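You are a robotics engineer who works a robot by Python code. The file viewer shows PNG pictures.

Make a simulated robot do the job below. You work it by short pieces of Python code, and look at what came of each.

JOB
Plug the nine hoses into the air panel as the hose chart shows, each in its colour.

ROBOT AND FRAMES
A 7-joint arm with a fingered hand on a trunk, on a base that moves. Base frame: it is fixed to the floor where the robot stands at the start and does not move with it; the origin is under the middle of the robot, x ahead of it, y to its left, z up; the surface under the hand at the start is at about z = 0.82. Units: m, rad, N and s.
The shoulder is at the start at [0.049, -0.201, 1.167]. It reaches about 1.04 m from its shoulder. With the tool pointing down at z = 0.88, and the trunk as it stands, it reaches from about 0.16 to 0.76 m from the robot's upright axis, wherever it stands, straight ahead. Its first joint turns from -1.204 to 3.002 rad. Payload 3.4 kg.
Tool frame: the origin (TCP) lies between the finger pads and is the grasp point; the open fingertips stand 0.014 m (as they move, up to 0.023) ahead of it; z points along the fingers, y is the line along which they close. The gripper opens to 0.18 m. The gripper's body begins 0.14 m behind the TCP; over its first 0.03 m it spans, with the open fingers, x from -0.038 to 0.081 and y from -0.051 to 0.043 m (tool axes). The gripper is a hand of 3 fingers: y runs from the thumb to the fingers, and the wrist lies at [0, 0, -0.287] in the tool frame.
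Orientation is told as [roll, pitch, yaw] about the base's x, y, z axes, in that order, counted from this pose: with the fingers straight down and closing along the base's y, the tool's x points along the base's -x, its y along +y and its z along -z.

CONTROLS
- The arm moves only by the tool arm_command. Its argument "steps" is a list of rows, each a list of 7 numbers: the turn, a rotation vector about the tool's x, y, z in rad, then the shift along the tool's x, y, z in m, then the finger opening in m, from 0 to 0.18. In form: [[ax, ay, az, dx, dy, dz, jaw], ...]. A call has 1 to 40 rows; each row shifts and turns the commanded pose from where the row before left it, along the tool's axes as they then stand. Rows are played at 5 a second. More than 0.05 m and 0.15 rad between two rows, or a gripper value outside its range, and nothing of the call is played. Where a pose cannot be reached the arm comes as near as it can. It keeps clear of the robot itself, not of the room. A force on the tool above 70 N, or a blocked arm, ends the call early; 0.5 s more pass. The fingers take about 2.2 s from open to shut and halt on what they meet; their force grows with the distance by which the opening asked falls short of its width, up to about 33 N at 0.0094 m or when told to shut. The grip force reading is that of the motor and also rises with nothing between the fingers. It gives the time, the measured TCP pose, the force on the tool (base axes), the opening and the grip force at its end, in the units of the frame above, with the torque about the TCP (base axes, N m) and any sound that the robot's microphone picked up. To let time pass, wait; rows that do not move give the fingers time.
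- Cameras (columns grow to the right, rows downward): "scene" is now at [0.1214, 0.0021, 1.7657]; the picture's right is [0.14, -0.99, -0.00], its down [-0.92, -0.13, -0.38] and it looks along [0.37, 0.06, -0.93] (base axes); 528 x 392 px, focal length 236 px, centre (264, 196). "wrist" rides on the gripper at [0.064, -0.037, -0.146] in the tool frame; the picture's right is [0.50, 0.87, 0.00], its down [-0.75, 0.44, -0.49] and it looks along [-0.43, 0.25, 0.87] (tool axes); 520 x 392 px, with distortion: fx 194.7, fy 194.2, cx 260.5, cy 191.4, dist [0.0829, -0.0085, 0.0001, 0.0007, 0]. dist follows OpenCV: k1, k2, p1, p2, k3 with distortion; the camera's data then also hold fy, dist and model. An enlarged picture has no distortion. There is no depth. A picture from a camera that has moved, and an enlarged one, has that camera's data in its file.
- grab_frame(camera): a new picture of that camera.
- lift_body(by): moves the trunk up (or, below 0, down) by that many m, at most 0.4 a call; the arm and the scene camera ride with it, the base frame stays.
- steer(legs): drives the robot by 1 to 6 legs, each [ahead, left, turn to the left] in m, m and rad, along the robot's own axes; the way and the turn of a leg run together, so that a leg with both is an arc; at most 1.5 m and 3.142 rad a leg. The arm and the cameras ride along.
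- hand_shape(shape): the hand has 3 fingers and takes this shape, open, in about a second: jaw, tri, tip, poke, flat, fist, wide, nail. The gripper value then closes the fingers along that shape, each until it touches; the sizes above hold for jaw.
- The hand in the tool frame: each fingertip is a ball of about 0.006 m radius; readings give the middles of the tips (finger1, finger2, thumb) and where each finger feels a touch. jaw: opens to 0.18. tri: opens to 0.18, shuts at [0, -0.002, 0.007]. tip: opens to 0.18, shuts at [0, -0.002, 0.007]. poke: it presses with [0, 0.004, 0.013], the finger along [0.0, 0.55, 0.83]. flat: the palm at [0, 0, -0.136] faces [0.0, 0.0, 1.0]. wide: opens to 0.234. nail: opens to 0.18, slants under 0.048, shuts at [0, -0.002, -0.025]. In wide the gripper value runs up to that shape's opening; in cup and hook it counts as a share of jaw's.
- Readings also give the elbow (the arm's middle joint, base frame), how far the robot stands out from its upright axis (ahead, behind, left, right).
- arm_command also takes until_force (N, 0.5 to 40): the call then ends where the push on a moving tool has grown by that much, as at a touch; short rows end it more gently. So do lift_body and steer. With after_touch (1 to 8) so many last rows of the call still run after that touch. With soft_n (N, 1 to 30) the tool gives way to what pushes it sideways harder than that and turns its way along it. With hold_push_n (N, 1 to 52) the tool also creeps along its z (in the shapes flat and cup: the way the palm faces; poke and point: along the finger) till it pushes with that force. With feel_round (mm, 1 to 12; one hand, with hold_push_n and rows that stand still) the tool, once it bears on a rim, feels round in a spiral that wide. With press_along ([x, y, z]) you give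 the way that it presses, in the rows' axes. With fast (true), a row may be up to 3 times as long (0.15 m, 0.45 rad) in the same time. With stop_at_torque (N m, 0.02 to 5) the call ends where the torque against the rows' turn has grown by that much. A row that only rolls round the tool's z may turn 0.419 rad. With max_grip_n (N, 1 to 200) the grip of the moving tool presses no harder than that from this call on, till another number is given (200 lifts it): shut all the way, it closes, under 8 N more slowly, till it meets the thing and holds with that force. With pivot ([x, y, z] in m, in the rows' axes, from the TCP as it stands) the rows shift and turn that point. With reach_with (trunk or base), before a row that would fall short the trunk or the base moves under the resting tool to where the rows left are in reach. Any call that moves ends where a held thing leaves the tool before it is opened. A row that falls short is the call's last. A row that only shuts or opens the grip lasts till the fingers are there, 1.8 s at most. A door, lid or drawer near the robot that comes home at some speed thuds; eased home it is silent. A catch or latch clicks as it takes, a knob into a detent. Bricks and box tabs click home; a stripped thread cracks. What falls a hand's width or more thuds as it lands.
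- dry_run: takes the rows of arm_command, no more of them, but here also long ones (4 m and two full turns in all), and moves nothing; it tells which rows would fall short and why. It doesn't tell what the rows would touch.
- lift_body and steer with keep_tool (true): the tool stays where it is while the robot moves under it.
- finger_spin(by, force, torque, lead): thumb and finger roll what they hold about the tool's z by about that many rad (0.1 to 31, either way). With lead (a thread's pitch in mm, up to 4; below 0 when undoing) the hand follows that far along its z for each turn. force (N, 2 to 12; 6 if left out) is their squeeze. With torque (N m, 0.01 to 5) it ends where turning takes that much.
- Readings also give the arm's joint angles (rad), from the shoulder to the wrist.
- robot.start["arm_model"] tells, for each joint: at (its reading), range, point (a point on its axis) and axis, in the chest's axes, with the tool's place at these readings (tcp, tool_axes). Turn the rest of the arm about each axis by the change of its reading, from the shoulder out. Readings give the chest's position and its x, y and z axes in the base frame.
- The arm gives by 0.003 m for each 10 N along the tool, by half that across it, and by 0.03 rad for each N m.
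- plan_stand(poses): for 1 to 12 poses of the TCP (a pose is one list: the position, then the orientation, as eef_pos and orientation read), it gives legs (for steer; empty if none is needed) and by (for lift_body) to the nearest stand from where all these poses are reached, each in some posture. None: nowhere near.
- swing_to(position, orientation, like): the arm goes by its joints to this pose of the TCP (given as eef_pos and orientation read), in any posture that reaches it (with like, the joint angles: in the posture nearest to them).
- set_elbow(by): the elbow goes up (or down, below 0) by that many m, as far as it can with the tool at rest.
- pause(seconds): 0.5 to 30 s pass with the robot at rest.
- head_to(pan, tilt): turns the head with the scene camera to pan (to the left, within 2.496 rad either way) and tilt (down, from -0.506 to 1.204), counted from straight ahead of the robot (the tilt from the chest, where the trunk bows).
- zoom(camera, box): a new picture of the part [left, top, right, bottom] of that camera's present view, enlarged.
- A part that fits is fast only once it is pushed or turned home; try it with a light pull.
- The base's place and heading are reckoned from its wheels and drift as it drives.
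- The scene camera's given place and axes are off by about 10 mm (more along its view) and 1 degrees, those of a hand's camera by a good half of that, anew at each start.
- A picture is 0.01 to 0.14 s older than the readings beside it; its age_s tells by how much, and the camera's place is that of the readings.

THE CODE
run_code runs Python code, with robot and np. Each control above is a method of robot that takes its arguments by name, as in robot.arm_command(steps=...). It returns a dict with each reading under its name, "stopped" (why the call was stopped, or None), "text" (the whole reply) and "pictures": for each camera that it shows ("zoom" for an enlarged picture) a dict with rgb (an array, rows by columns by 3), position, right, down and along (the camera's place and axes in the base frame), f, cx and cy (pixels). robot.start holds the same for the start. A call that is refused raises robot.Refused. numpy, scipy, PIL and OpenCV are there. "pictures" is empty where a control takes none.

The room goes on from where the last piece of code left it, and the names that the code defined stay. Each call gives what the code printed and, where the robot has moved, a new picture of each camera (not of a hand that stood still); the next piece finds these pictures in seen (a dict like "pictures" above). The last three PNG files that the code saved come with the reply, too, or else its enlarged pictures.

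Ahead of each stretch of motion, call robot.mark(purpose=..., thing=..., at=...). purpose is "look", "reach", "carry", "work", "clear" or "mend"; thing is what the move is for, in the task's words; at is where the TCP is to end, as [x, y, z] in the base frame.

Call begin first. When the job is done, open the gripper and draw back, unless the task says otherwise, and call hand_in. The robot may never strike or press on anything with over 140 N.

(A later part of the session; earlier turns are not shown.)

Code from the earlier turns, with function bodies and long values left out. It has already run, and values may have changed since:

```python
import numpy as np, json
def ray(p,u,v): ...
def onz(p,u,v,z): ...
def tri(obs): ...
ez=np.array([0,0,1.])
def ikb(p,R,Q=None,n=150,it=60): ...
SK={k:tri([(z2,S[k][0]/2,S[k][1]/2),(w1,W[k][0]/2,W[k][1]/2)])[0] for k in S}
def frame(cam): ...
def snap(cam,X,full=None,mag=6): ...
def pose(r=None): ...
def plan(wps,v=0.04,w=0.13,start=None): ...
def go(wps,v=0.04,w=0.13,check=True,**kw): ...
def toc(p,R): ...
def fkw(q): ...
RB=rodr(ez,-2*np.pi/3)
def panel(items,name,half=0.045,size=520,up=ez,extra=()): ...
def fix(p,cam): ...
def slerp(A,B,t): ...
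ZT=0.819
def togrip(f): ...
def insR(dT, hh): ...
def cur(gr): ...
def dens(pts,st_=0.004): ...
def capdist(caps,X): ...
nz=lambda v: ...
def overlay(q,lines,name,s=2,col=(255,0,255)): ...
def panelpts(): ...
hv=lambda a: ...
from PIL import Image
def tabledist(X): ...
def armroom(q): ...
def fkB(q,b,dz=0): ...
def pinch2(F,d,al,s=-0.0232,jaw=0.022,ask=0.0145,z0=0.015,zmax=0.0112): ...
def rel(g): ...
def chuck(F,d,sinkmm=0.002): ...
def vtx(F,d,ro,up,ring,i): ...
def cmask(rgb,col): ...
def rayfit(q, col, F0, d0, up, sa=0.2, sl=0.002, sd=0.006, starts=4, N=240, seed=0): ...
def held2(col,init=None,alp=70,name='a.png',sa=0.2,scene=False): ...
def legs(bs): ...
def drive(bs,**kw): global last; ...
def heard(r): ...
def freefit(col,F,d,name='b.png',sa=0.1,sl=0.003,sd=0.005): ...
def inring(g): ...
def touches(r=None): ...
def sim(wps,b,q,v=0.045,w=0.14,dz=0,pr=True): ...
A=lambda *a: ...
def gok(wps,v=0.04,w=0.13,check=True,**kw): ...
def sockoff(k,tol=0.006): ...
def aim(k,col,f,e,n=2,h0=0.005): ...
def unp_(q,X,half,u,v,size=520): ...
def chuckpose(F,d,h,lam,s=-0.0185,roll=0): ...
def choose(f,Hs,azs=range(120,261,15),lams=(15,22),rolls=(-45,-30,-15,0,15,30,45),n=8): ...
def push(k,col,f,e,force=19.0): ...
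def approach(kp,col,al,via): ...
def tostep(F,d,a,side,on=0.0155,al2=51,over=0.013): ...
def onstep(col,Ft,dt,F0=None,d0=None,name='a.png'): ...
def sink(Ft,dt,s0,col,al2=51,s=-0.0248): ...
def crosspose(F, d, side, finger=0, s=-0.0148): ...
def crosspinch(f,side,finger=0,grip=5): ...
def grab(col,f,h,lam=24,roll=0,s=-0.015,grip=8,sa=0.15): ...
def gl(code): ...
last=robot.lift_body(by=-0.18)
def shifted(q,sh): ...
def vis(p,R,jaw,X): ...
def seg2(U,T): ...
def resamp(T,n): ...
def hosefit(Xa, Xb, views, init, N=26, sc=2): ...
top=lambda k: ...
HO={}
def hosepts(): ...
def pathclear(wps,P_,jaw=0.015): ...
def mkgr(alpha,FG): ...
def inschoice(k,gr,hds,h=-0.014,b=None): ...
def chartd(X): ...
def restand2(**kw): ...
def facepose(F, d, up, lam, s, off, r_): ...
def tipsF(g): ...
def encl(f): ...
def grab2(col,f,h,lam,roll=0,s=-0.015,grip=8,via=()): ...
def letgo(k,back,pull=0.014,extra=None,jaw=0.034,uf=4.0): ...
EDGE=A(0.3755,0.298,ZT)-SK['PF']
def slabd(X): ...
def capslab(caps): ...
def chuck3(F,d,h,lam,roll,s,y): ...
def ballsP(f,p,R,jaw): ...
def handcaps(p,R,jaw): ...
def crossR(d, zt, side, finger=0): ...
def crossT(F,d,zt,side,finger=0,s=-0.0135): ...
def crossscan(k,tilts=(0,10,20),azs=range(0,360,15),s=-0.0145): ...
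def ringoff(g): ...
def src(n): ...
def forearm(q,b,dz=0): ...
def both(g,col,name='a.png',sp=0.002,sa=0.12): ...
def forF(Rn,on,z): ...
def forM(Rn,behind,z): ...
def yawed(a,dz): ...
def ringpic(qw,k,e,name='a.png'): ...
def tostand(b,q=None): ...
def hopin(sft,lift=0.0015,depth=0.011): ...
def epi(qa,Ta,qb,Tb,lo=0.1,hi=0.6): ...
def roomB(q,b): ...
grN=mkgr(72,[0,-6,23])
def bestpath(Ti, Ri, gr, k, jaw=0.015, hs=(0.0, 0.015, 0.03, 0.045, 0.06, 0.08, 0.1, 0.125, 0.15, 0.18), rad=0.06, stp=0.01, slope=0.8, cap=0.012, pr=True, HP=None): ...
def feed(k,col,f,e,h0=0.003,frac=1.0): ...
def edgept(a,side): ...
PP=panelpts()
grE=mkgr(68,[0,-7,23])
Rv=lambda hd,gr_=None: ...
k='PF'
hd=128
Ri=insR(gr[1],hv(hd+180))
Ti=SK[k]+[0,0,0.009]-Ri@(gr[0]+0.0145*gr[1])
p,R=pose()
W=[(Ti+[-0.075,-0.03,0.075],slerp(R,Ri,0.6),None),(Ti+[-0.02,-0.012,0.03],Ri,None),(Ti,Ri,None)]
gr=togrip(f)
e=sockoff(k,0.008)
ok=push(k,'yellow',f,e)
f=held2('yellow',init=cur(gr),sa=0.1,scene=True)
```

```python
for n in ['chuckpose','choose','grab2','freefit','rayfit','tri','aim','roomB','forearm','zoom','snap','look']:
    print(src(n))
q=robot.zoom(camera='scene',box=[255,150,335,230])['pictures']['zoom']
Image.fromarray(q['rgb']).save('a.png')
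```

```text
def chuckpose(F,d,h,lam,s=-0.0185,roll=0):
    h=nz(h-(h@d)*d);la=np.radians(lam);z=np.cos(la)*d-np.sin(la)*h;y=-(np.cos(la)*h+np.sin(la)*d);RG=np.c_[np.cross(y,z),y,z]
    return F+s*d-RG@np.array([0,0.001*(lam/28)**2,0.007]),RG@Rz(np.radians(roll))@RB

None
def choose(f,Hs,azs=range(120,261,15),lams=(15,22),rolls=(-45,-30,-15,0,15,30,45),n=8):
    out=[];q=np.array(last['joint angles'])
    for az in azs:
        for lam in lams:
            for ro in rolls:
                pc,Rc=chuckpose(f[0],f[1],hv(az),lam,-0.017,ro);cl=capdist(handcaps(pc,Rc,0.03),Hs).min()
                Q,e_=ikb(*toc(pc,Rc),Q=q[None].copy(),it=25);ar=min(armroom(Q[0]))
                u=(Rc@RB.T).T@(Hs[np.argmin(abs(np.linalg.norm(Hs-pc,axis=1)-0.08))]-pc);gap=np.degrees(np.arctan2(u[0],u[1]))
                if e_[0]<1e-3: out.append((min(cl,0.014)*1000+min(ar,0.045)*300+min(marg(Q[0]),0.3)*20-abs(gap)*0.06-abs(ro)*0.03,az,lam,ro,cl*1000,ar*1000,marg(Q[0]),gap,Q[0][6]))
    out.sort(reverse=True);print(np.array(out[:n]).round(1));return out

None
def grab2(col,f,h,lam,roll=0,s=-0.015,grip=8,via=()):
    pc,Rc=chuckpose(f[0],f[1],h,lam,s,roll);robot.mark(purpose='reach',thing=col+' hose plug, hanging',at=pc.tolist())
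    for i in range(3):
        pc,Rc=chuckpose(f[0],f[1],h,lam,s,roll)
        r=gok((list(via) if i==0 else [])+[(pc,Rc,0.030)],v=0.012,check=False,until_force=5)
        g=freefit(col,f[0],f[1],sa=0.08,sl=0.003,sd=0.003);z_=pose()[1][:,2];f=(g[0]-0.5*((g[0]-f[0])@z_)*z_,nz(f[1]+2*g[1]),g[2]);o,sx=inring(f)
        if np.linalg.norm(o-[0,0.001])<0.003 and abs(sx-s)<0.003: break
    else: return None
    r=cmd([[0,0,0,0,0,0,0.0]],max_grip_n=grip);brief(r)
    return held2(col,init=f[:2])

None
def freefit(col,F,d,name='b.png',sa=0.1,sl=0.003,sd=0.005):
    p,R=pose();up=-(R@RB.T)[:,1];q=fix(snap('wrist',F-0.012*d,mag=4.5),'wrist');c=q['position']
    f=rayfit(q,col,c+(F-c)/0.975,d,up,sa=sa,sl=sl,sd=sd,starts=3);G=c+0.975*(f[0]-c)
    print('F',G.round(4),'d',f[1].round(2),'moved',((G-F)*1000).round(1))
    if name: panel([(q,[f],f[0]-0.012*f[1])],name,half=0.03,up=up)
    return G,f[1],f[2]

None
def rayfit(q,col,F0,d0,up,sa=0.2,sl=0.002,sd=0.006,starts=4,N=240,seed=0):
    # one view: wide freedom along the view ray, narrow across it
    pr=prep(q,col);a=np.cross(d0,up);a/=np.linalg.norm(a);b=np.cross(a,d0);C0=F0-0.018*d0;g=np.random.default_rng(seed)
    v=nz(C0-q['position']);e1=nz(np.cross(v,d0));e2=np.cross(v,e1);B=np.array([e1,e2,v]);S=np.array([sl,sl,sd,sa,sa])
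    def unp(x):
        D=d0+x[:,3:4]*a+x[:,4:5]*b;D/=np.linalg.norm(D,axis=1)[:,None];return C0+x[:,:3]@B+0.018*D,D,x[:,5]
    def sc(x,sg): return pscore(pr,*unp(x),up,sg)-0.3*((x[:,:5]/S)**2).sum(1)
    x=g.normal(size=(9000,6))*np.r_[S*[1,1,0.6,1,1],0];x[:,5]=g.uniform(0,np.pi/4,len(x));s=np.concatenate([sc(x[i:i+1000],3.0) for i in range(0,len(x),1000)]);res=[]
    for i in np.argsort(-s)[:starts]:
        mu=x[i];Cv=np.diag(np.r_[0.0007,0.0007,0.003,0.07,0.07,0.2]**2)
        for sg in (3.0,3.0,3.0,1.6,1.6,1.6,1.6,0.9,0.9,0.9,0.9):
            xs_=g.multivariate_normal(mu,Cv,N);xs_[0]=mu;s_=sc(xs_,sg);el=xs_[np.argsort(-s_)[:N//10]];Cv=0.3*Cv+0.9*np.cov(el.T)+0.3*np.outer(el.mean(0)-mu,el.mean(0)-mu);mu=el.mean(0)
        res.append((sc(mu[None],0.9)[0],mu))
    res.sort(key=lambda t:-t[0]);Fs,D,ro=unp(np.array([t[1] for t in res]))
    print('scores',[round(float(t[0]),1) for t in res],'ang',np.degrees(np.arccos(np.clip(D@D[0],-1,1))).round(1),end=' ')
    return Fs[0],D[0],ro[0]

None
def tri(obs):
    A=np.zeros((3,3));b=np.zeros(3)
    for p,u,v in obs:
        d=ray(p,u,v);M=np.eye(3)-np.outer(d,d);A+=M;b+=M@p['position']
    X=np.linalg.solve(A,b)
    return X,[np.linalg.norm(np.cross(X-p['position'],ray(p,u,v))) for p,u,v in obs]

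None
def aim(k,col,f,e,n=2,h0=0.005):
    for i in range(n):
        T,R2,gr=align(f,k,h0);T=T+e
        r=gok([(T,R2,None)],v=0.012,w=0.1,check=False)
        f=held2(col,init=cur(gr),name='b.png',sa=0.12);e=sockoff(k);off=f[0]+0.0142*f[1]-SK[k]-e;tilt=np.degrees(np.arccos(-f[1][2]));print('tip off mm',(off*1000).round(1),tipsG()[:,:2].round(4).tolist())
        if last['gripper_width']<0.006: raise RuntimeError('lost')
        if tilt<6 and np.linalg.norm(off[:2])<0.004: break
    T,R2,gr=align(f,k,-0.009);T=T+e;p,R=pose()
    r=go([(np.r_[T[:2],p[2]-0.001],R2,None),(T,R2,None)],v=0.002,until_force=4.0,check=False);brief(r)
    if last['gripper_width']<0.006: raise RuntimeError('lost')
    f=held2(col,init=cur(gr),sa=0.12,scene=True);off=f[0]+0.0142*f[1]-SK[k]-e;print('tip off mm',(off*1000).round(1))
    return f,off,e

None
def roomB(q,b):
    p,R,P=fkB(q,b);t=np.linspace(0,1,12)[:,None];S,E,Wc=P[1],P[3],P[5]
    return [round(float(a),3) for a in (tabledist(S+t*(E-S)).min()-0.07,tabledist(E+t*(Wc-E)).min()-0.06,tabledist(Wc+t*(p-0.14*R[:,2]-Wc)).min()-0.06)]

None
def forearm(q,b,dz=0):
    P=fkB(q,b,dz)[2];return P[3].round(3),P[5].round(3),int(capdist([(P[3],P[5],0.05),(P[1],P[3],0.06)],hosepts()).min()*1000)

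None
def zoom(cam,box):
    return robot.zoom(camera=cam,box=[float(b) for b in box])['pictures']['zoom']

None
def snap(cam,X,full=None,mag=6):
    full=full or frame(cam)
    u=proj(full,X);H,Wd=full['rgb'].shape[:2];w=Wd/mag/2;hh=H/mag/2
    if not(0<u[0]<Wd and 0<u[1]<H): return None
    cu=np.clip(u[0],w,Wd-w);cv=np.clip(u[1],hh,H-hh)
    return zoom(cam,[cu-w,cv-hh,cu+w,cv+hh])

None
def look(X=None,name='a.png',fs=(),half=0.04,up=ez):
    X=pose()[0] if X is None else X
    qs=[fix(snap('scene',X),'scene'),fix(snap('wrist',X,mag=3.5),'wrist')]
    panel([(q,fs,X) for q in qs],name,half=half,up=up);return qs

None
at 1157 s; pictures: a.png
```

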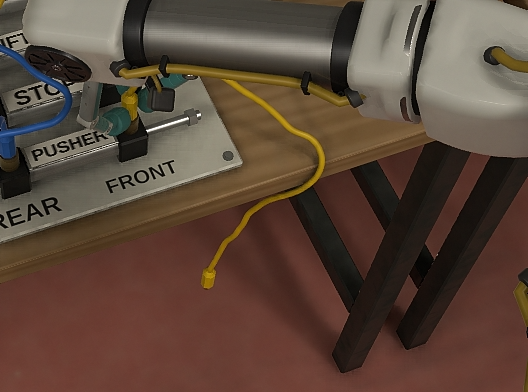

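```python
qs0=fix(q,'scene')
for z in (0.75,0.7,0.65,0.6,0.55): print(z,onz(qs0,208,278,z).round(3))
print(onz(qs0,318,170,0.825).round(3),onz(qs0,250,210,0.75).round(3))
print(EDGE,ZT)
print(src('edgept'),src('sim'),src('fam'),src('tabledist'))
```

```text
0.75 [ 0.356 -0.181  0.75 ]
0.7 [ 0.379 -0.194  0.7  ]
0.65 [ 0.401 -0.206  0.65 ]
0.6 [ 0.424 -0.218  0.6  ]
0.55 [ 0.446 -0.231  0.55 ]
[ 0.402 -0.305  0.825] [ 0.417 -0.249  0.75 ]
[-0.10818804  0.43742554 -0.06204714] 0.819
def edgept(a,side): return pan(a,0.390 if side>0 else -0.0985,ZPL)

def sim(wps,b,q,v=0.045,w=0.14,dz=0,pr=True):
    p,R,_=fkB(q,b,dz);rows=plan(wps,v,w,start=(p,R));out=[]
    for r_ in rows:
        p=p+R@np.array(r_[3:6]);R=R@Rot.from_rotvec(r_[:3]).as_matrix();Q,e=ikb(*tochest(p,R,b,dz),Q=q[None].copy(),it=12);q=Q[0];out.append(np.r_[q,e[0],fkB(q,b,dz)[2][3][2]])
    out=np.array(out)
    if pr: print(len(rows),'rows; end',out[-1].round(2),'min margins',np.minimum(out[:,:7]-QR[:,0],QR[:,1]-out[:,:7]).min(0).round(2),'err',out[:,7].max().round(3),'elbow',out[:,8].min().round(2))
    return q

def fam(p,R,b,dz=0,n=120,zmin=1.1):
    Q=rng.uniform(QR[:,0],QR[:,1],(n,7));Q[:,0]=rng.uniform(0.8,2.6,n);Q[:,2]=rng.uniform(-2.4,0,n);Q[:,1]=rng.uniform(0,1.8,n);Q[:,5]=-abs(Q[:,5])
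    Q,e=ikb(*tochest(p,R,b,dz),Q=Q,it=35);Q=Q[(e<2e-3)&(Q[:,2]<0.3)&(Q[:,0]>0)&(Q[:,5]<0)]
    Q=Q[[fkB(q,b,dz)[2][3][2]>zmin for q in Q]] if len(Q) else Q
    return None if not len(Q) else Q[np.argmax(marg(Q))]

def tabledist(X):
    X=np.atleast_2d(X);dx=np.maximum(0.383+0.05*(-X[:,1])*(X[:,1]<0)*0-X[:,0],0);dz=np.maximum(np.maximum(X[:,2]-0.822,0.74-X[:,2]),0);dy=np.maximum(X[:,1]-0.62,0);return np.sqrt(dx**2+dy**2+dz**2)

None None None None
at 1157 s; pictures: none, as the robot has not moved
```

```python
p,R=pose();X0=np.array([0.41,-0.21,0.63])
Rg=chuckpose(X0,-ez,hv(180),28)[1]
back=np.array([-0.012,0.004,0.0])
ext=[(np.array([0.40,-0.16,1.0]),slerp(R,Rg,0.25),0.035),(np.array([0.31,-0.185,0.96]),slerp(R,Rg,0.6),0.04),(np.array([0.27,-0.2,0.85]),Rg,0.042),(np.array([0.30,-0.205,0.70]),Rg,0.042)]
W=[(p+0.35*back+[0,0,0.034],R,0.03),(p+back+[0,0,0.07],R,0.03)]+ext
b=np.array(last['base']) if 'base' in last else None
print([a for a in last if a not in('text','pictures')])
print(pathclear(W,hosepts(),0.035))
d=robot.dry_run(steps=plan(W,0.04,0.13));print(d['text'])
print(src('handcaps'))
```

```text
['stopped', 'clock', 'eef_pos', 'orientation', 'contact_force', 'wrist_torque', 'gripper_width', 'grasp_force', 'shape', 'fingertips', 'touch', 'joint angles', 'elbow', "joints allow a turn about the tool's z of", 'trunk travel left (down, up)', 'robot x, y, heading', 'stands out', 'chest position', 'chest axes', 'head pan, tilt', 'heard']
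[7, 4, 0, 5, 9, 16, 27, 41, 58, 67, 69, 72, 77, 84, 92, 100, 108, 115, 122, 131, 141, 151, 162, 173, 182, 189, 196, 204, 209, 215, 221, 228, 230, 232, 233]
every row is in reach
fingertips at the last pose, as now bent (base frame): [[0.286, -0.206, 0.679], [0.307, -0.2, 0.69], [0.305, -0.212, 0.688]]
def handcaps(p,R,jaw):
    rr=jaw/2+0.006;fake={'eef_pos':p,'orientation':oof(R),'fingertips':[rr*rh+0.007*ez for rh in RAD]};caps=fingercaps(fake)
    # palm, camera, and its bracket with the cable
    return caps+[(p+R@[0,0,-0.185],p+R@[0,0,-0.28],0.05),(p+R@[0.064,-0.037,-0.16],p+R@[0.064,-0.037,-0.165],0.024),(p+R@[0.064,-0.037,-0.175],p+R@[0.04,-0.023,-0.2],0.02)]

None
at 1157 s; pictures: scene, wrist
```

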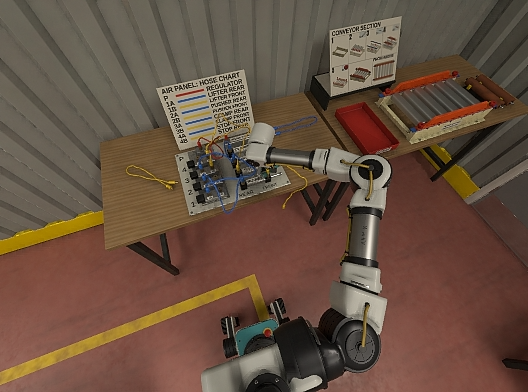

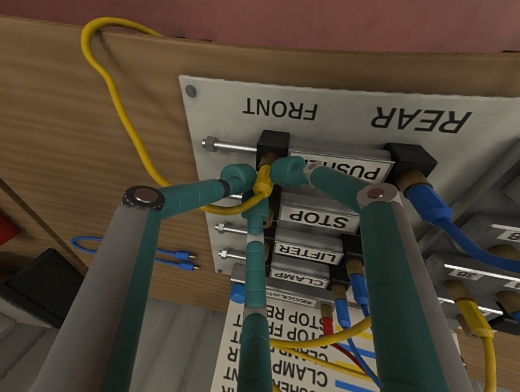

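```python
r=letgo(k,np.array([-0.012,-0.008,0.0]),pull=0.012,jaw=0.028);PP=panelpts()
if not r['stopped']:
    robot.mark(purpose='reach',thing='yellow hose plug, hanging',at=[0.39,-0.21,0.66])
    ext[-1]=(np.array([0.29,-0.205,0.71]),Rg,0.042)
    r=go(ext,v=0.045,w=0.13)
    qs=fix(robot.zoom(camera='scene',box=[255,150,335,230])['pictures']['zoom'],'scene');Image.fromarray(qs['rgb']).save('a.png')
    qw=fix(frame('wrist'),'wrist');Image.fromarray(qw['rgb']).resize((1040,784),Image.BICUBIC).save('b.png')
```

```text
pull: F [-2.1, 0.4, -2.5] rose mm 3.1 ['mean force: [-1.97, -0.49, -2.24]']
went 3 rows; err mm [-1.4 -2.  -1.3] deg [0.1 0.3 0. ] F [0.4, 0.3, -0.9] stop None q [2.108, 0.658, -2.026, 1.663, 1.649, -1.398, -0.23]
heard []
went 11 rows; err mm [-0.2  3.8 -1. ] deg [-0.2  0.1  0.1] F [-0.6, -0.3, 1.0] stop None q [0.047, 0.777, -0.351, 2.257, 0.401, -1.428, -1.398]
at 1168 s; pictures: scene, wrist, a.png, b.png
```

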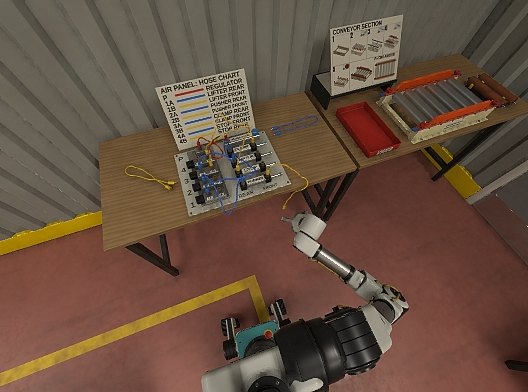

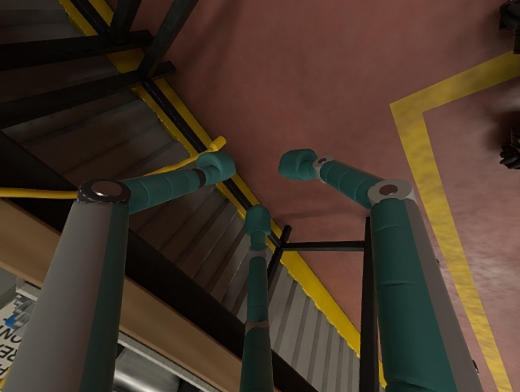

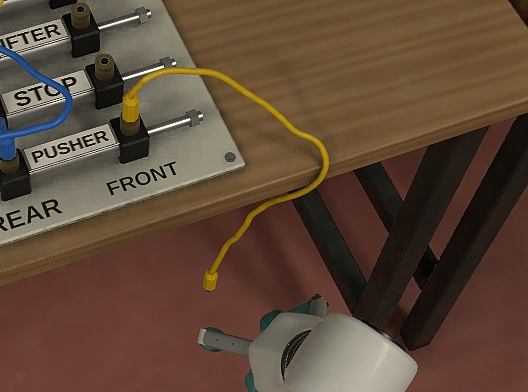

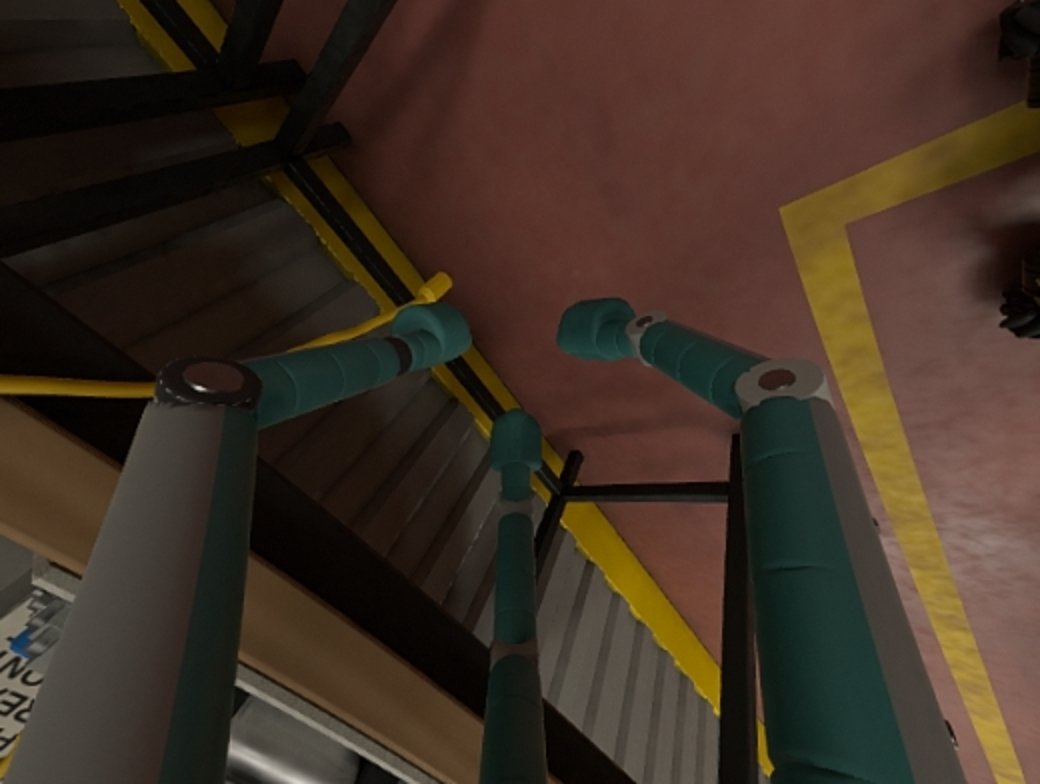

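```python
X,res=tri([(qs,209.5,280),(qw,437/2,287/2)]);print(X,res)
qz=fix(snap('wrist',X,mag=5),'wrist');qz2=fix(snap('scene',X),'scene')
a=Image.fromarray(np.clip((qz['rgb']/255.)**0.7*255,0,255).astype(np.uint8));b_=Image.fromarray(qz2['rgb'])
im=Image.new('RGB',(1050,392));im.paste(a,(0,0));im.paste(b_,(522,0));im.save('a.png')
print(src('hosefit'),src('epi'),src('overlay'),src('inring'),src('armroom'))
```

```text
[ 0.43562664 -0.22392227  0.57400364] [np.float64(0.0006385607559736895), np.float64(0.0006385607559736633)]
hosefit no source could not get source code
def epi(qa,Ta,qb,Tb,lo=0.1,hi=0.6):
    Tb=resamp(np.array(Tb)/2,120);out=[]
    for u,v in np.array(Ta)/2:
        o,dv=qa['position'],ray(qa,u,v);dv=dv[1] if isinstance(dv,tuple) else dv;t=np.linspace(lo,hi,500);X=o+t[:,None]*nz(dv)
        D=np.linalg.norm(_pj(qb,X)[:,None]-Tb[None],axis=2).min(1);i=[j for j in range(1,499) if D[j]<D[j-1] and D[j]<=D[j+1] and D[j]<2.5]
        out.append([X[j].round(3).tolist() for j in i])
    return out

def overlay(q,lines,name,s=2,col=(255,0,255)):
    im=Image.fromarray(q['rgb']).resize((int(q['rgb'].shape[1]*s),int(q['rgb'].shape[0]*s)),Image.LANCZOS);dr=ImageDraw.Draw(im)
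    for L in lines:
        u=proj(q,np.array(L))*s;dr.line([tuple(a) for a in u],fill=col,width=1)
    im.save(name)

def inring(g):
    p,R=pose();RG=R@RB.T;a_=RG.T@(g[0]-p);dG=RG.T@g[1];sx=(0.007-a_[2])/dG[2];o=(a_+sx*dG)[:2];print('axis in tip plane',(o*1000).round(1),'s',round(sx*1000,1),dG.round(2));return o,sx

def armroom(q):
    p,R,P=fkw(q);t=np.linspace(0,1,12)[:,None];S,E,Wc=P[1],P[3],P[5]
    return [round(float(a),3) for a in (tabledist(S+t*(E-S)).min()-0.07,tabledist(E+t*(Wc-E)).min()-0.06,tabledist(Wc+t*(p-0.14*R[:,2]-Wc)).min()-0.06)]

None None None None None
at 1168 s; pictures: a.png
```

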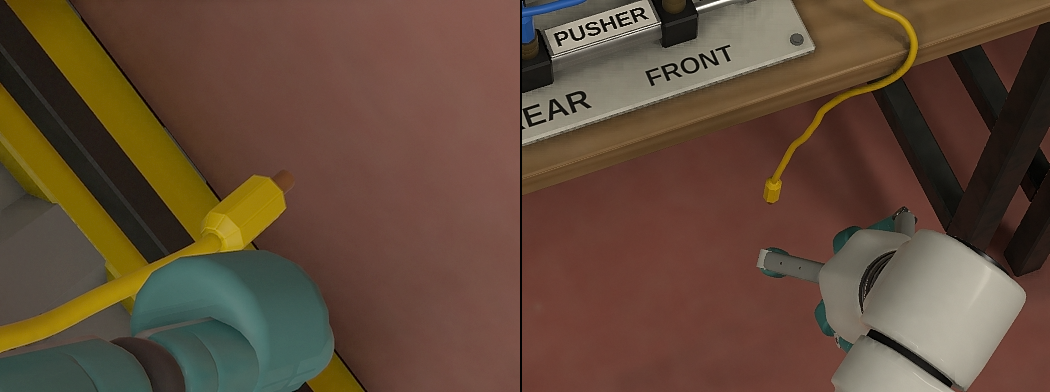

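```python
Xa,ra=tri([(qz,228,229),(qz2,774-522,183)]);Xb,rb=tri([(qz,270,190),(qz2,771-522,199)]);print(Xa,Xb,nz(Xb-Xa))
d0=nz(nz(Xb-Xa)-ez*1.0)
up=-(pose()[1]@RB.T)[:,1]
g=rayfit(qz,'yellow',X+0.012*d0,d0,up,sa=0.25,sl=0.003,sd=0.004);print(g)
panel([(qz,[g],g[0]-0.012*g[1]),(qz2,[g],g[0]-0.012*g[1])],'a.png',half=0.03,up=up)
Tw=[(0,382),(80,385),(155,389),(290,350),(340,335),(380,318),(415,302)]
Ts=[(131,95),(140,78),(165,71),(200,72),(240,88),(280,120),(315,140),(326,160),(318,182),(290,196),(255,210),(240,232),(222,250),(212,270)]
print(epi(qw,Tw,qs,np.array(Ts)*2,0.1,0.5))
```

```text
[ 0.43472967 -0.22432961  0.58746384] [ 0.43225307 -0.22372101  0.56218537] [-0.09747783  0.02395443 -0.99494937]
scores [31.5, 30.9, 30.1, 30.1] ang [0.  0.1 0.2 0.1] (array([ 0.43881412, -0.22202724,  0.55879693]), array([-0.01045421,  0.00991051, -0.99989624]), np.float64(0.3238759837557473))
[[[0.404, -0.298, 0.795], [0.481, -0.31, 0.789], [0.484, -0.31, 0.789]], [[0.409, -0.286, 0.782], [0.531, -0.298, 0.765], [0.535, -0.298, 0.765], [0.539, -0.299, 0.764]], [[0.414, -0.272, 0.766], [0.607, -0.277, 0.728], [0.611, -0.277, 0.727]], [[0.43, -0.252, 0.705]], [[0.431, -0.241, 0.674]], [[0.438, -0.233, 0.636]], [[0.435, -0.226, 0.603]]]
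at 1168 s; pictures: a.png
```

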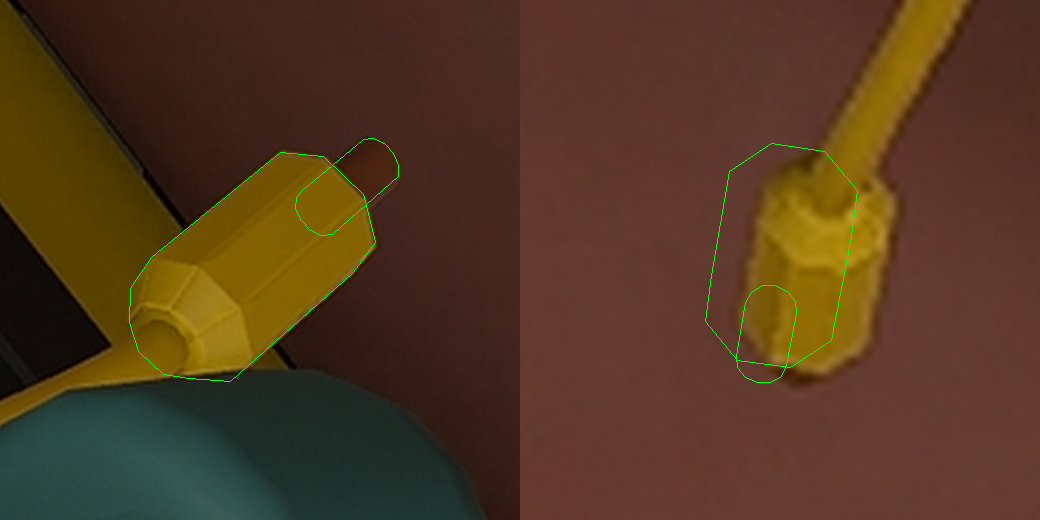

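```python
c=qz['position'];g=(c+0.975*(g[0]-c),g[1],g[2]);print(g)
Hs=dens(np.array([[0.435,-0.226,0.603],[0.438,-0.233,0.636],[0.431,-0.241,0.674],[0.43,-0.252,0.705],[0.414,-0.272,0.766],[0.404,-0.298,0.795],[0.40,-0.305,0.825]]),0.003)
out=choose(g,Hs,azs=range(150,231,10),lams=(28,),rolls=(-30,-15,0,15,30),n=12)
for az in (170,180,190,200):
    pc,Rc=chuckpose(g[0],g[1],hv(az),28,-0.015,0);Q,e_=ikb(*toc(pc,Rc),Q=np.array(last['joint angles'])[None].copy(),it=25)
    caps=handcaps(pc,Rc,0.042)
    print(az,Q[0].round(2),e_.round(4),armroom(Q[0]),'hand-table',min(tabledist(a_+np.linspace(0,1,8)[:,None]*(b2-a_)).min()-r_ for a_,b2,r_ in caps).round(3),'hose',capdist(caps,Hs).min().round(3))
```

```text
(array([ 0.43262409, -0.22311648,  0.56508714]), array([-0.01045421,  0.00991051, -0.99989624]), np.float64(0.3238759837557473))
[[ 10.2 180.   28.   15.   15.1 -30.    0.9  -6.1  -1.4]
 [  9.9 170.   28.   15.   14.6 -31.    0.8  -5.1  -1.2]
 [  9.9 190.   28.   15.   15.6 -31.    0.9  -6.5  -1.6]
 [  9.3 170.   28.    0.   13.8 -31.    0.8 -20.1  -1.4]
 [  9.3 180.   28.    0.   13.6 -30.    0.9 -21.1  -1.6]
 [  9.1 160.   28.   15.   14.  -34.    0.7  -3.6  -1.1]
 [  9.  200.   28.   15.   16.  -34.    0.9  -6.3  -1.8]
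 [  8.8 190.   28.    0.   13.4 -31.    0.9 -21.5  -1.8]
 [  8.7 160.   28.    0.   14.1 -34.    0.7 -18.6  -1.3]
 [  8.  190.   28.   30.   12.7 -31.    0.9   8.5  -1.4]
 [  7.9 200.   28.    0.   13.4 -34.    1.  -21.3  -2. ]
 [  7.7 180.   28.   30.   12.2 -30.    0.8   8.9  -1.2]]
170 [ 0.38  0.52 -0.52  1.56  0.31 -1.18 -1.42] [0.] [0.371, 0.027, -0.03] hand-table -0.012 hose 0.019
180 [ 0.38  0.58 -0.53  1.57  0.43 -1.12 -1.61] [0.] [0.375, 0.029, -0.029] hand-table -0.011 hose 0.019
190 [ 0.4   0.64 -0.55  1.56  0.58 -1.06 -1.8 ] [0.] [0.375, 0.026, -0.03] hand-table -0.012 hose 0.019
200 [ 0.44  0.7  -0.59  1.54  0.74 -1.01 -2.02] [0.] [0.372, 0.02, -0.033] hand-table -0.016 hose 0.019
at 1168 s; pictures: none, as the robot has not moved
```

```python
Ea=onz(qs,60,252,0.819);Eb=onz(qs,400,133,0.819);print(Ea,Eb)
def onx(q,u,v,x):
    d=ray(q,u,v);return q['position']+d*(x-q['position'][0])/d[0]
print(qw['position'])
for nm,(u,v) in dict(top=(75,570),top2=(420,775),bot=(20,398),bot2=(520,700),apr=(10,262),apr2=(440,575),apr3=(690,765)).items():
    print(nm,[onx(qw,u/2,v/2,x).round(3).tolist() for x in (0.395,0.42,0.44)])
for lam in (28,32,35):
    pc,Rc=chuckpose(g[0],g[1],hv(180),lam,-0.015,10);Q,e_=ikb(*toc(pc,Rc),Q=np.array(last['joint angles'])[None].copy(),it=25)
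    P=fkw(Q[0])[2]
    TE=np.vstack([np.c_[0.384-0.05*np.linspace(-0.5,0,100),np.linspace(-0.5,0,100),np.full(100,z)] for z in (0.82,0.785)]+[np.c_[0.41-0.05*np.linspace(-0.5,0,100),np.linspace(-0.5,0,100),np.full(100,0.74)]])
    print(lam,capdist(handcaps(pc,Rc,0.042),TE).min().round(3),capdist([(P[5],pc-0.18*Rc[:,2],0.052),(P[3],P[5],0.055)],TE).min().round(3),capdist(handcaps(pc,Rc,0.03),Hs).min().round(3))
```

```text
[ 0.39461487 -0.04050728  0.819     ] [ 0.4243674  -0.39983346  0.819     ]
[ 0.19121285 -0.26559681  0.81040549]
top [[0.395, -0.238, 0.825], [0.42, -0.235, 0.827], [0.44, -0.233, 0.828]]
top2 [[0.395, -0.048, 0.83], [0.42, -0.021, 0.832], [0.44, 0.001, 0.834]]
bot [[0.395, -0.29, 0.796], [0.42, -0.293, 0.794], [0.44, -0.296, 0.793]]
bot2 [[0.395, 0.014, 0.774], [0.42, 0.048, 0.77], [0.44, 0.075, 0.766]]
apr [[0.395, -0.326, 0.768], [0.42, -0.334, 0.763], [0.44, -0.34, 0.759]]
apr2 [[0.395, -0.102, 0.75], [0.42, -0.082, 0.742], [0.44, -0.066, 0.736]]
apr3 [[0.395, 0.361, 0.719], [0.42, 0.438, 0.707], [0.44, 0.499, 0.698]]
28 0.012 0.01 0.016
32 0.026 0.024 0.016
35 0.036 0.034 0.016
at 1168 s; pictures: none, as the robot has not moved
```

```python
AZ,LAM,RO=185,30,10
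pc,Rc=chuckpose(g[0],g[1],hv(AZ),LAM,-0.015,RO);RG=Rc@RB.T;pre=pc-0.022*RG[:,1]-0.016*RG[:,2];print(pre)
W=[(pre+[-0.055,0.004,0.03],Rc,0.042),(pre,Rc,0.042)]
print(pathclear(W,Hs,0.042),pathclear(W,TE,0.042))
robot.mark(purpose='reach',thing='yellow hose plug, hanging',at=pc.tolist())
r=gok(W,v=0.028,w=0.1)
g=freefit('yellow',g[0],g[1],sa=0.1,sl=0.005,sd=0.006);inring(g)
```

```text
[ 0.40140032 -0.22227133  0.58893613]
[105, 99, 92, 86, 81, 75, 68, 59, 48, 37, 27, 19] [89, 88, 85, 83, 82, 82, 77, 71, 66, 61, 49, 38]
went 7 rows; err mm [ 1.5 -2.7  1.3] deg [ 0.2 -0.2 -0.4] F [-0.3, -0.4, -0.1] stop None q [0.264, 0.602, -0.438, 1.684, 0.438, -1.096, -1.545]
scores [34.4, 34.4, 34.4] ang [0.  0.1 0.1] F [ 0.4317 -0.2255  0.5667] d [-0.01  0.   -1.  ] moved [-0.9 -2.4  1.6]
axis in tip plane [ 1.8 29.3] s -31.6 [-0.09 -0.49  0.87]
at 1170 s; pictures: scene, wrist, b.png
```

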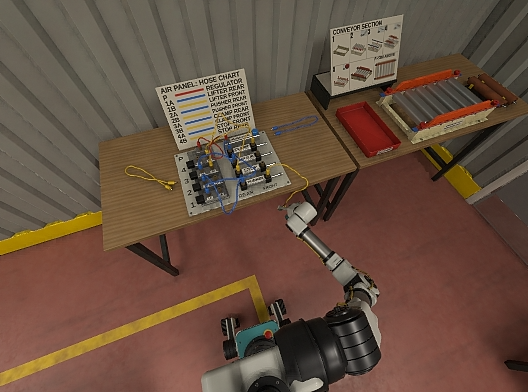

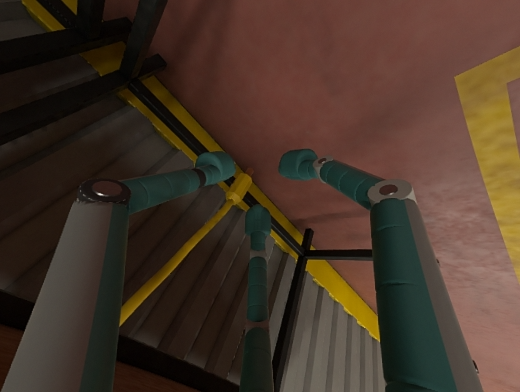

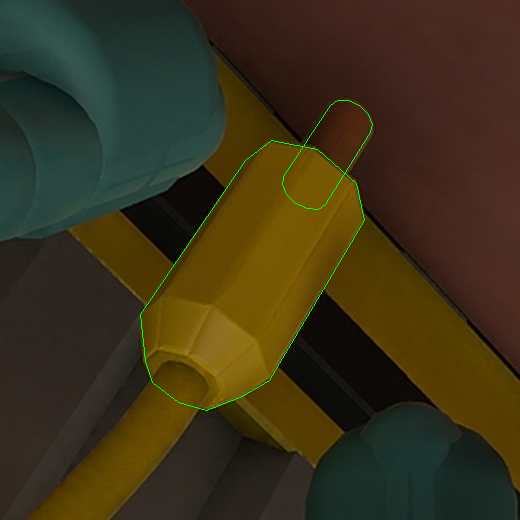

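```python
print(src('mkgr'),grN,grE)
qp=fix(robot.zoom(camera='scene',box=[175,125,285,215])['pictures']['zoom'],'scene')
overlay(qp,list(HO.values()),'a.png')
bb=np.array(last['robot x, y, heading']);print(bb)
inschoice('2B',grN,[100,120,140,160,180,200,220,240,260],b=bb)
```

```text
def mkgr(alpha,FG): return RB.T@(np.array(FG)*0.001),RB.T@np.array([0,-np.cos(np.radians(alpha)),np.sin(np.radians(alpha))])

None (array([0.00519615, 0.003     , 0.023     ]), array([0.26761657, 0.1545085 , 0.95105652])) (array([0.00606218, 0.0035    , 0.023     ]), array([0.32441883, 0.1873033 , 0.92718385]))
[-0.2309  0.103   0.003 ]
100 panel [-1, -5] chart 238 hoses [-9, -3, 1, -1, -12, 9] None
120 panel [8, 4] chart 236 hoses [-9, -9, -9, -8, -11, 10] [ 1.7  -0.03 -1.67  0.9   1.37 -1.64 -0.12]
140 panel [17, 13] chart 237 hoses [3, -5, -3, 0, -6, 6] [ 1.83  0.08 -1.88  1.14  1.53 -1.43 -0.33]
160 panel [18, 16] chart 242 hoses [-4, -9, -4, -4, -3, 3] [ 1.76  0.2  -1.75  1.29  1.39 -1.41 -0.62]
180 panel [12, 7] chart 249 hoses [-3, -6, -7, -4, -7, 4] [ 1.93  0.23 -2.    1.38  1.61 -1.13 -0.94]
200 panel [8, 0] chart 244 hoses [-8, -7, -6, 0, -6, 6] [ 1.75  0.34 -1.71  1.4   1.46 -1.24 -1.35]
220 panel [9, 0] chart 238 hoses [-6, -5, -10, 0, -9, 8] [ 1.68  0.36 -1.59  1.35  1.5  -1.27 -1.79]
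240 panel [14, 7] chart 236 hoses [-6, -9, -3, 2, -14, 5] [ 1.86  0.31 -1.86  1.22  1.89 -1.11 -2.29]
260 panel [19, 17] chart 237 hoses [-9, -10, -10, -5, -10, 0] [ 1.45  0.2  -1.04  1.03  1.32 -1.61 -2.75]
at 1170 s; pictures: a.png
```

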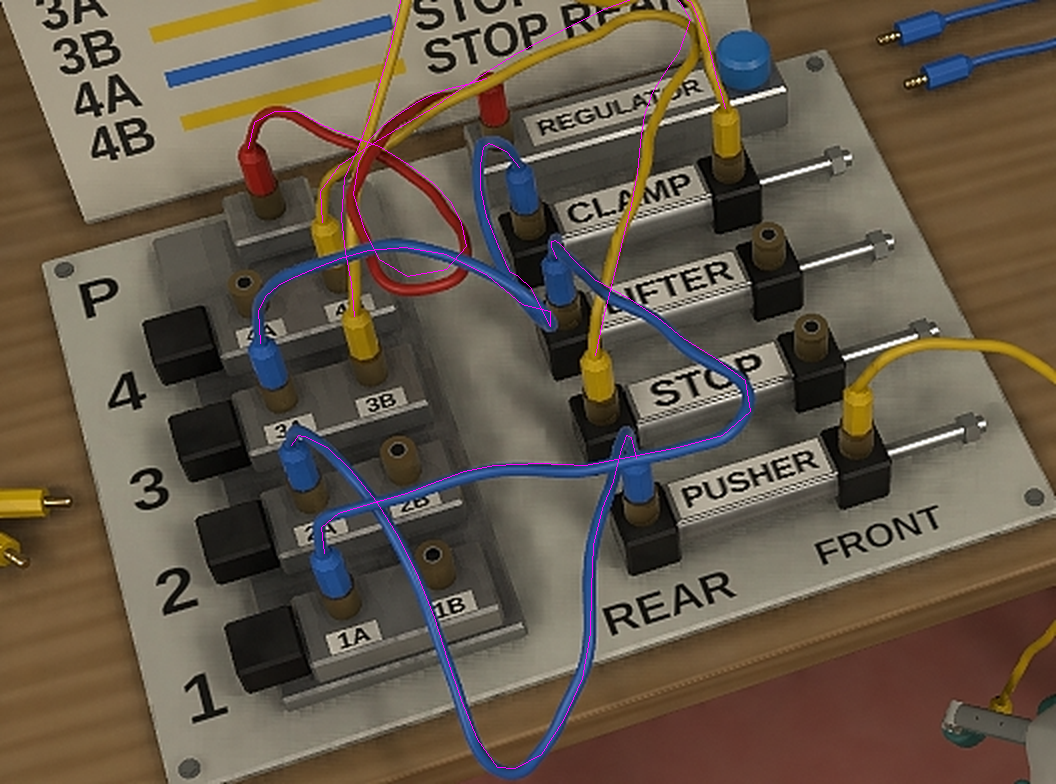

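```python
k='2B';grT=mkgr(70,[0,-6.5,22.5]);qc=np.array(last['joint angles'])
for hd in (130,140,150,160,170,180,240):
    Ri=insR(grT[1],hv(hd+180));Ti=SK[k]+[0,0,0.004]-Ri@(grT[0]+0.0145*grT[1]);print(hd,end=' ')
    Wp,m=bestpath(Ti,Ri,grT,k)
hd=140;Ri=insR(grT[1],hv(hd+180));Ti=SK[k]+[0,0,0.004]-Ri@(grT[0]+0.0145*grT[1]);Wp,m=bestpath(Ti,Ri,grT,k,pr=False)
W=[(pc,Rc,None),(np.array([0.33,-0.225,0.64]),Rc,None),(np.array([0.27,-0.22,0.80]),Rc,None),(np.array([0.27,-0.2,1.0]),slerp(Rc,Ri,0.4),None),(np.array([0.36,-0.1,1.16]),slerp(Rc,Ri,0.8),None),(Wp[0]+[-0.01,-0.01,0.04],Ri,None)]+[(w_,Ri,None) for w_ in Wp]
qe=sim(W,bb,qc);print(forearm(qe,bb))
```

```text
130 clear [-2, -6, -3, 3, 11, 12, 10, 18, 34, 50] offsets [(0, 0), (-10, 0), (-10, -10), (-20, -10), (-30, -10), (-30, -10), (-30, -10), (-30, -10), (-30, -10), (-30, -10)]
140 clear [-1, -4, 0, 8, 13, 14, 12, 20, 34, 50] offsets [(0, 0), (0, -10), (-10, -10), (-20, -10), (-30, -10), (-30, -10), (-30, -10), (-30, -10), (-30, -10), (-30, -10)]
150 clear [-4, -2, 2, 10, 14, 17, 15, 19, 34, 50] offsets [(0, 0), (0, -10), (-10, -10), (-20, -10), (-30, -10), (-30, -10), (-30, -10), (-30, -10), (-30, -10), (-30, -10)]
160 clear [-9, -5, 0, 7, 14, 15, 12, 17, 34, 50] offsets [(0, 0), (0, -10), (-10, -10), (-20, -10), (-30, -10), (-30, -10), (-30, -10), (-30, -10), (-30, -10), (-30, -10)]
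170 clear [-4, -1, 2, 7, 11, 15, 15, 20, 37, 54] offsets [(0, 0), (-10, 0), (-20, 0), (-20, 0), (-30, 0), (-30, 0), (-30, 0), (-30, 0), (-30, 0), (-30, 0)]
180 clear [-2, -4, 0, 4, 9, 10, 12, 19, 36, 54] offsets [(0, 0), (-10, 0), (-20, 0), (-30, 0), (-30, 0), (-30, 0), (-30, 0), (-30, 0), (-30, 0), (-30, 0)]
240 clear [-10, 1, -6, -2, 10, 16, 24, 31, 45, 65] offsets [(0, 0), (0, 10), (0, 20), (0, 30), (0, 40), (0, 40), (0, 40), (0, 40), (0, 40), (0, 40)]
32 rows; end [ 1.68  0.1  -1.58  1.16  1.24 -1.63 -0.34  0.    1.17] min margins [1.   0.5  0.99 0.   1.27 0.   1.42] err 0.026 elbow 0.85
(array([ 0.203, -0.102,  1.171]), array([0.459, 0.162, 1.193]), 131)
at 1170 s; pictures: none, as the robot has not moved
```

```python
hd=150;Ri=insR(grT[1],hv(hd+180));Ti=SK[k]+[0,0,0.004]-Ri@(grT[0]+0.0145*grT[1]);Wp,m=bestpath(Ti,Ri,grT,k,pr=False)
def upway(Rc,Ri,T0): return [(np.array([0.335,-0.225,0.64]),Rc,None),(np.array([0.30,-0.22,0.80]),Rc,None),(np.array([0.31,-0.2,0.98]),slerp(Rc,Ri,0.45),None),(np.array([0.38,-0.1,1.13]),slerp(Rc,Ri,0.85),None),(T0,Ri,None)]
W=[(pc,Rc,None)]+upway(Rc,Ri,Wp[1])+[(w_,Ri,None) for w_ in Wp[2:]]
rows=plan(W,0.045,0.13);print(len(rows));print(robot.dry_run(steps=rows)['text'])
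print(pathclear(W,hosepts()),pathclear(W,TE))
qe=sim(W,bb,qc)
```

```text
29
every row is in reach
fingertips at the last pose, as now bent (base frame): [[0.515, 0.108, 0.906], [0.56, 0.11, 0.92], [0.536, 0.069, 0.921]]
[232, 230, 232, 234, 238, 244, 249, 254, 255, 254, 253, 250, 247, 243, 239, 234, 229, 222, 212, 202, 192, 182, 173, 164, 157, 150, 144, 139, 135, 133, 132, 130, 128, 126, 123, 119, 115, 111, 108, 107, 106, 107, 107, 106, 103, 97, 91, 86, 82, 79, 78, 78, 79, 75, 70, 64, 59, 54, 47, 42, 36, 26, 17, 15, 16, 18, 15, 10, 6, 1, -4, -4] [20, 16, 20, 29, 42, 57, 66, 76, 78, 76, 74, 73, 74, 74, 73, 72, 69, 67, 66, 68, 67, 66, 69, 74, 81, 89, 99, 110, 121, 132, 144, 155, 167, 179, 191, 203, 216, 228, 240, 251, 261, 270, 277, 281, 284, 283, 282, 281, 280, 278, 277, 276, 274, 274, 274, 275, 275, 275, 273, 271, 266, 255, 241, 229, 217, 206, 195, 189, 186, 184, 181, 180]
30 rows; end [ 1.61  0.15 -1.47  1.24  1.14 -1.65 -0.51  0.    1.15] min margins [1.14 0.55 1.09 0.09 1.39 0.   1.42] err 0.0 elbow 0.85
at 1170 s; pictures: scene, wrist
```

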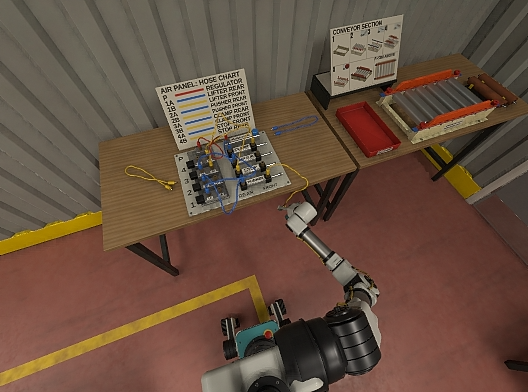

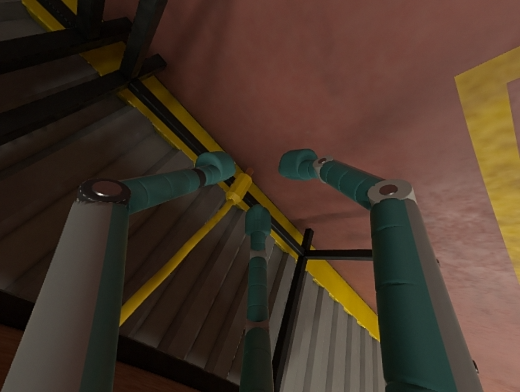

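```python
f=grab2('yellow',g,hv(AZ),LAM,roll=RO,s=-0.015,grip=7)
if f is not None: gr=togrip(f)
```

```text
went 3 rows; err mm [-0.  -1.6 -1.6] deg [-0.2  0.2 -0. ] F [-0.4, 0.2, -0.7] stop None q [0.328, 0.578, -0.459, 1.597, 0.445, -1.073, -1.566]
scores [37.7, 37.6, 37.4] ang [0.  0.1 0. ] F [ 0.4323 -0.2261  0.5645] d [ 0.01  0.02 -1.  ] moved [ 0.6 -0.5 -2.2]
axis in tip plane [1.1 0.9] s -14.7 [-0.08 -0.49  0.87]
  p [0.4275, -0.2276, 0.5856] F [0.8, -0.2, 0.3] T [0.01, 0.01, -0.01] w 0.0096 g 6.8
  tipsG [[0.3, -11.8, 6.8], [11.6, 6.1, 6.9], [-9.3, 5.0, 6.4]]
  > mean force: [0.21, -0.08, -0.21]
  touchG [[0.8, -8.0, 9.2], [7.9, 4.7, 6.8], [-5.8, 4.4, 7.3]]
scores [28.5, 28.5, 28.3, 28.3] ang [0.  0.  0.3 0.2] k 0.978 | tilt 10.6 G: F [-0.  -5.7 22.5] alpha 71.3 side -3.7 ball dist [10.9 12.1 11.6] ball s [-12.9 -19.3 -18.1]
at 1174 s; pictures: scene, wrist, b.png, a.png
```

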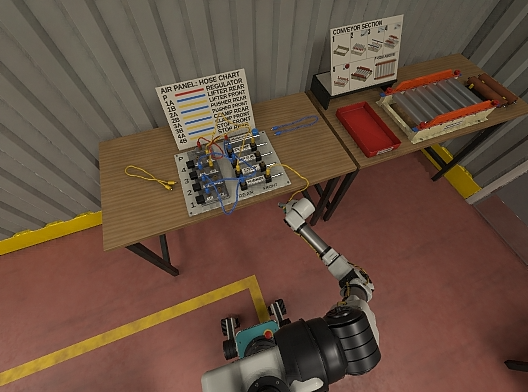

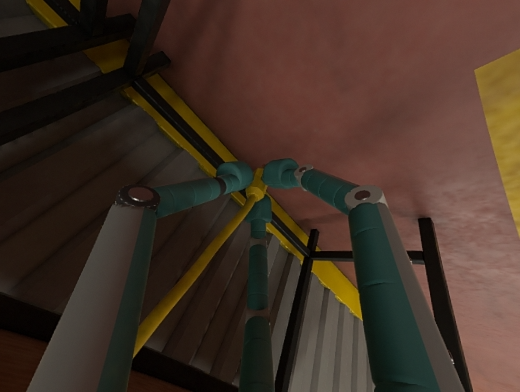

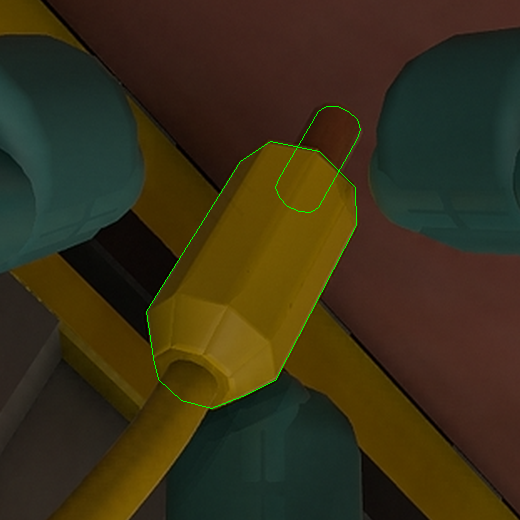

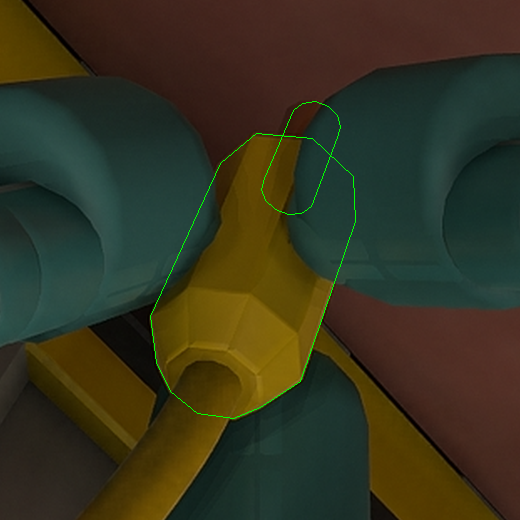

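```python
Ri=insR(gr[1],hv(hd+180));Ti=SK[k]+[0,0,0.004]-Ri@(gr[0]+0.0145*gr[1]);Wp,m=bestpath(Ti,Ri,gr,k)
robot.mark(purpose='carry',thing='yellow hose plug to 2B',at=(Ti-[0,0,0.018]).tolist())
W=upway(pose()[1],Ri,Wp[1])+[(Wp[3],Ri,None)]
r=gok(W,v=0.042,w=0.13)
f=held2('yellow',init=cur(gr));gr=togrip(f)
qp=fix(robot.zoom(camera='scene',box=[175,105,315,215])['pictures']['zoom'],'scene');overlay(qp,list(HO.values()),'b.png')
```

```text
clear [-6, -1, 4, 11, 14, 18, 15, 18, 34, 50] offsets [(0, 0), (0, -10), (-10, -10), (-20, -10), (-30, -10), (-30, -10), (-30, -10), (-30, -10), (-30, -10), (-30, -10)]
went 25 rows; err mm [-1.1  2.8 -0.4] deg [-0.1 -0.1  0.1] F [0.1, -0.4, -0.9] stop None q [1.838, 0.265, -1.543, 1.452, 1.395, -1.644, -0.389]
scores [20.6, 20.2, 19.3, 2.8] ang [0.  0.6 0.2 0.7] k 0.969 | tilt 5.6 G: F [ 1.1 -1.8 24.1] alpha 70.9 side 1.8 ball dist [14.3 11.1  9.9] ball s [-13.1 -19.1 -19.2]
at 1180 s; pictures: scene, wrist, a.png, b.png
```

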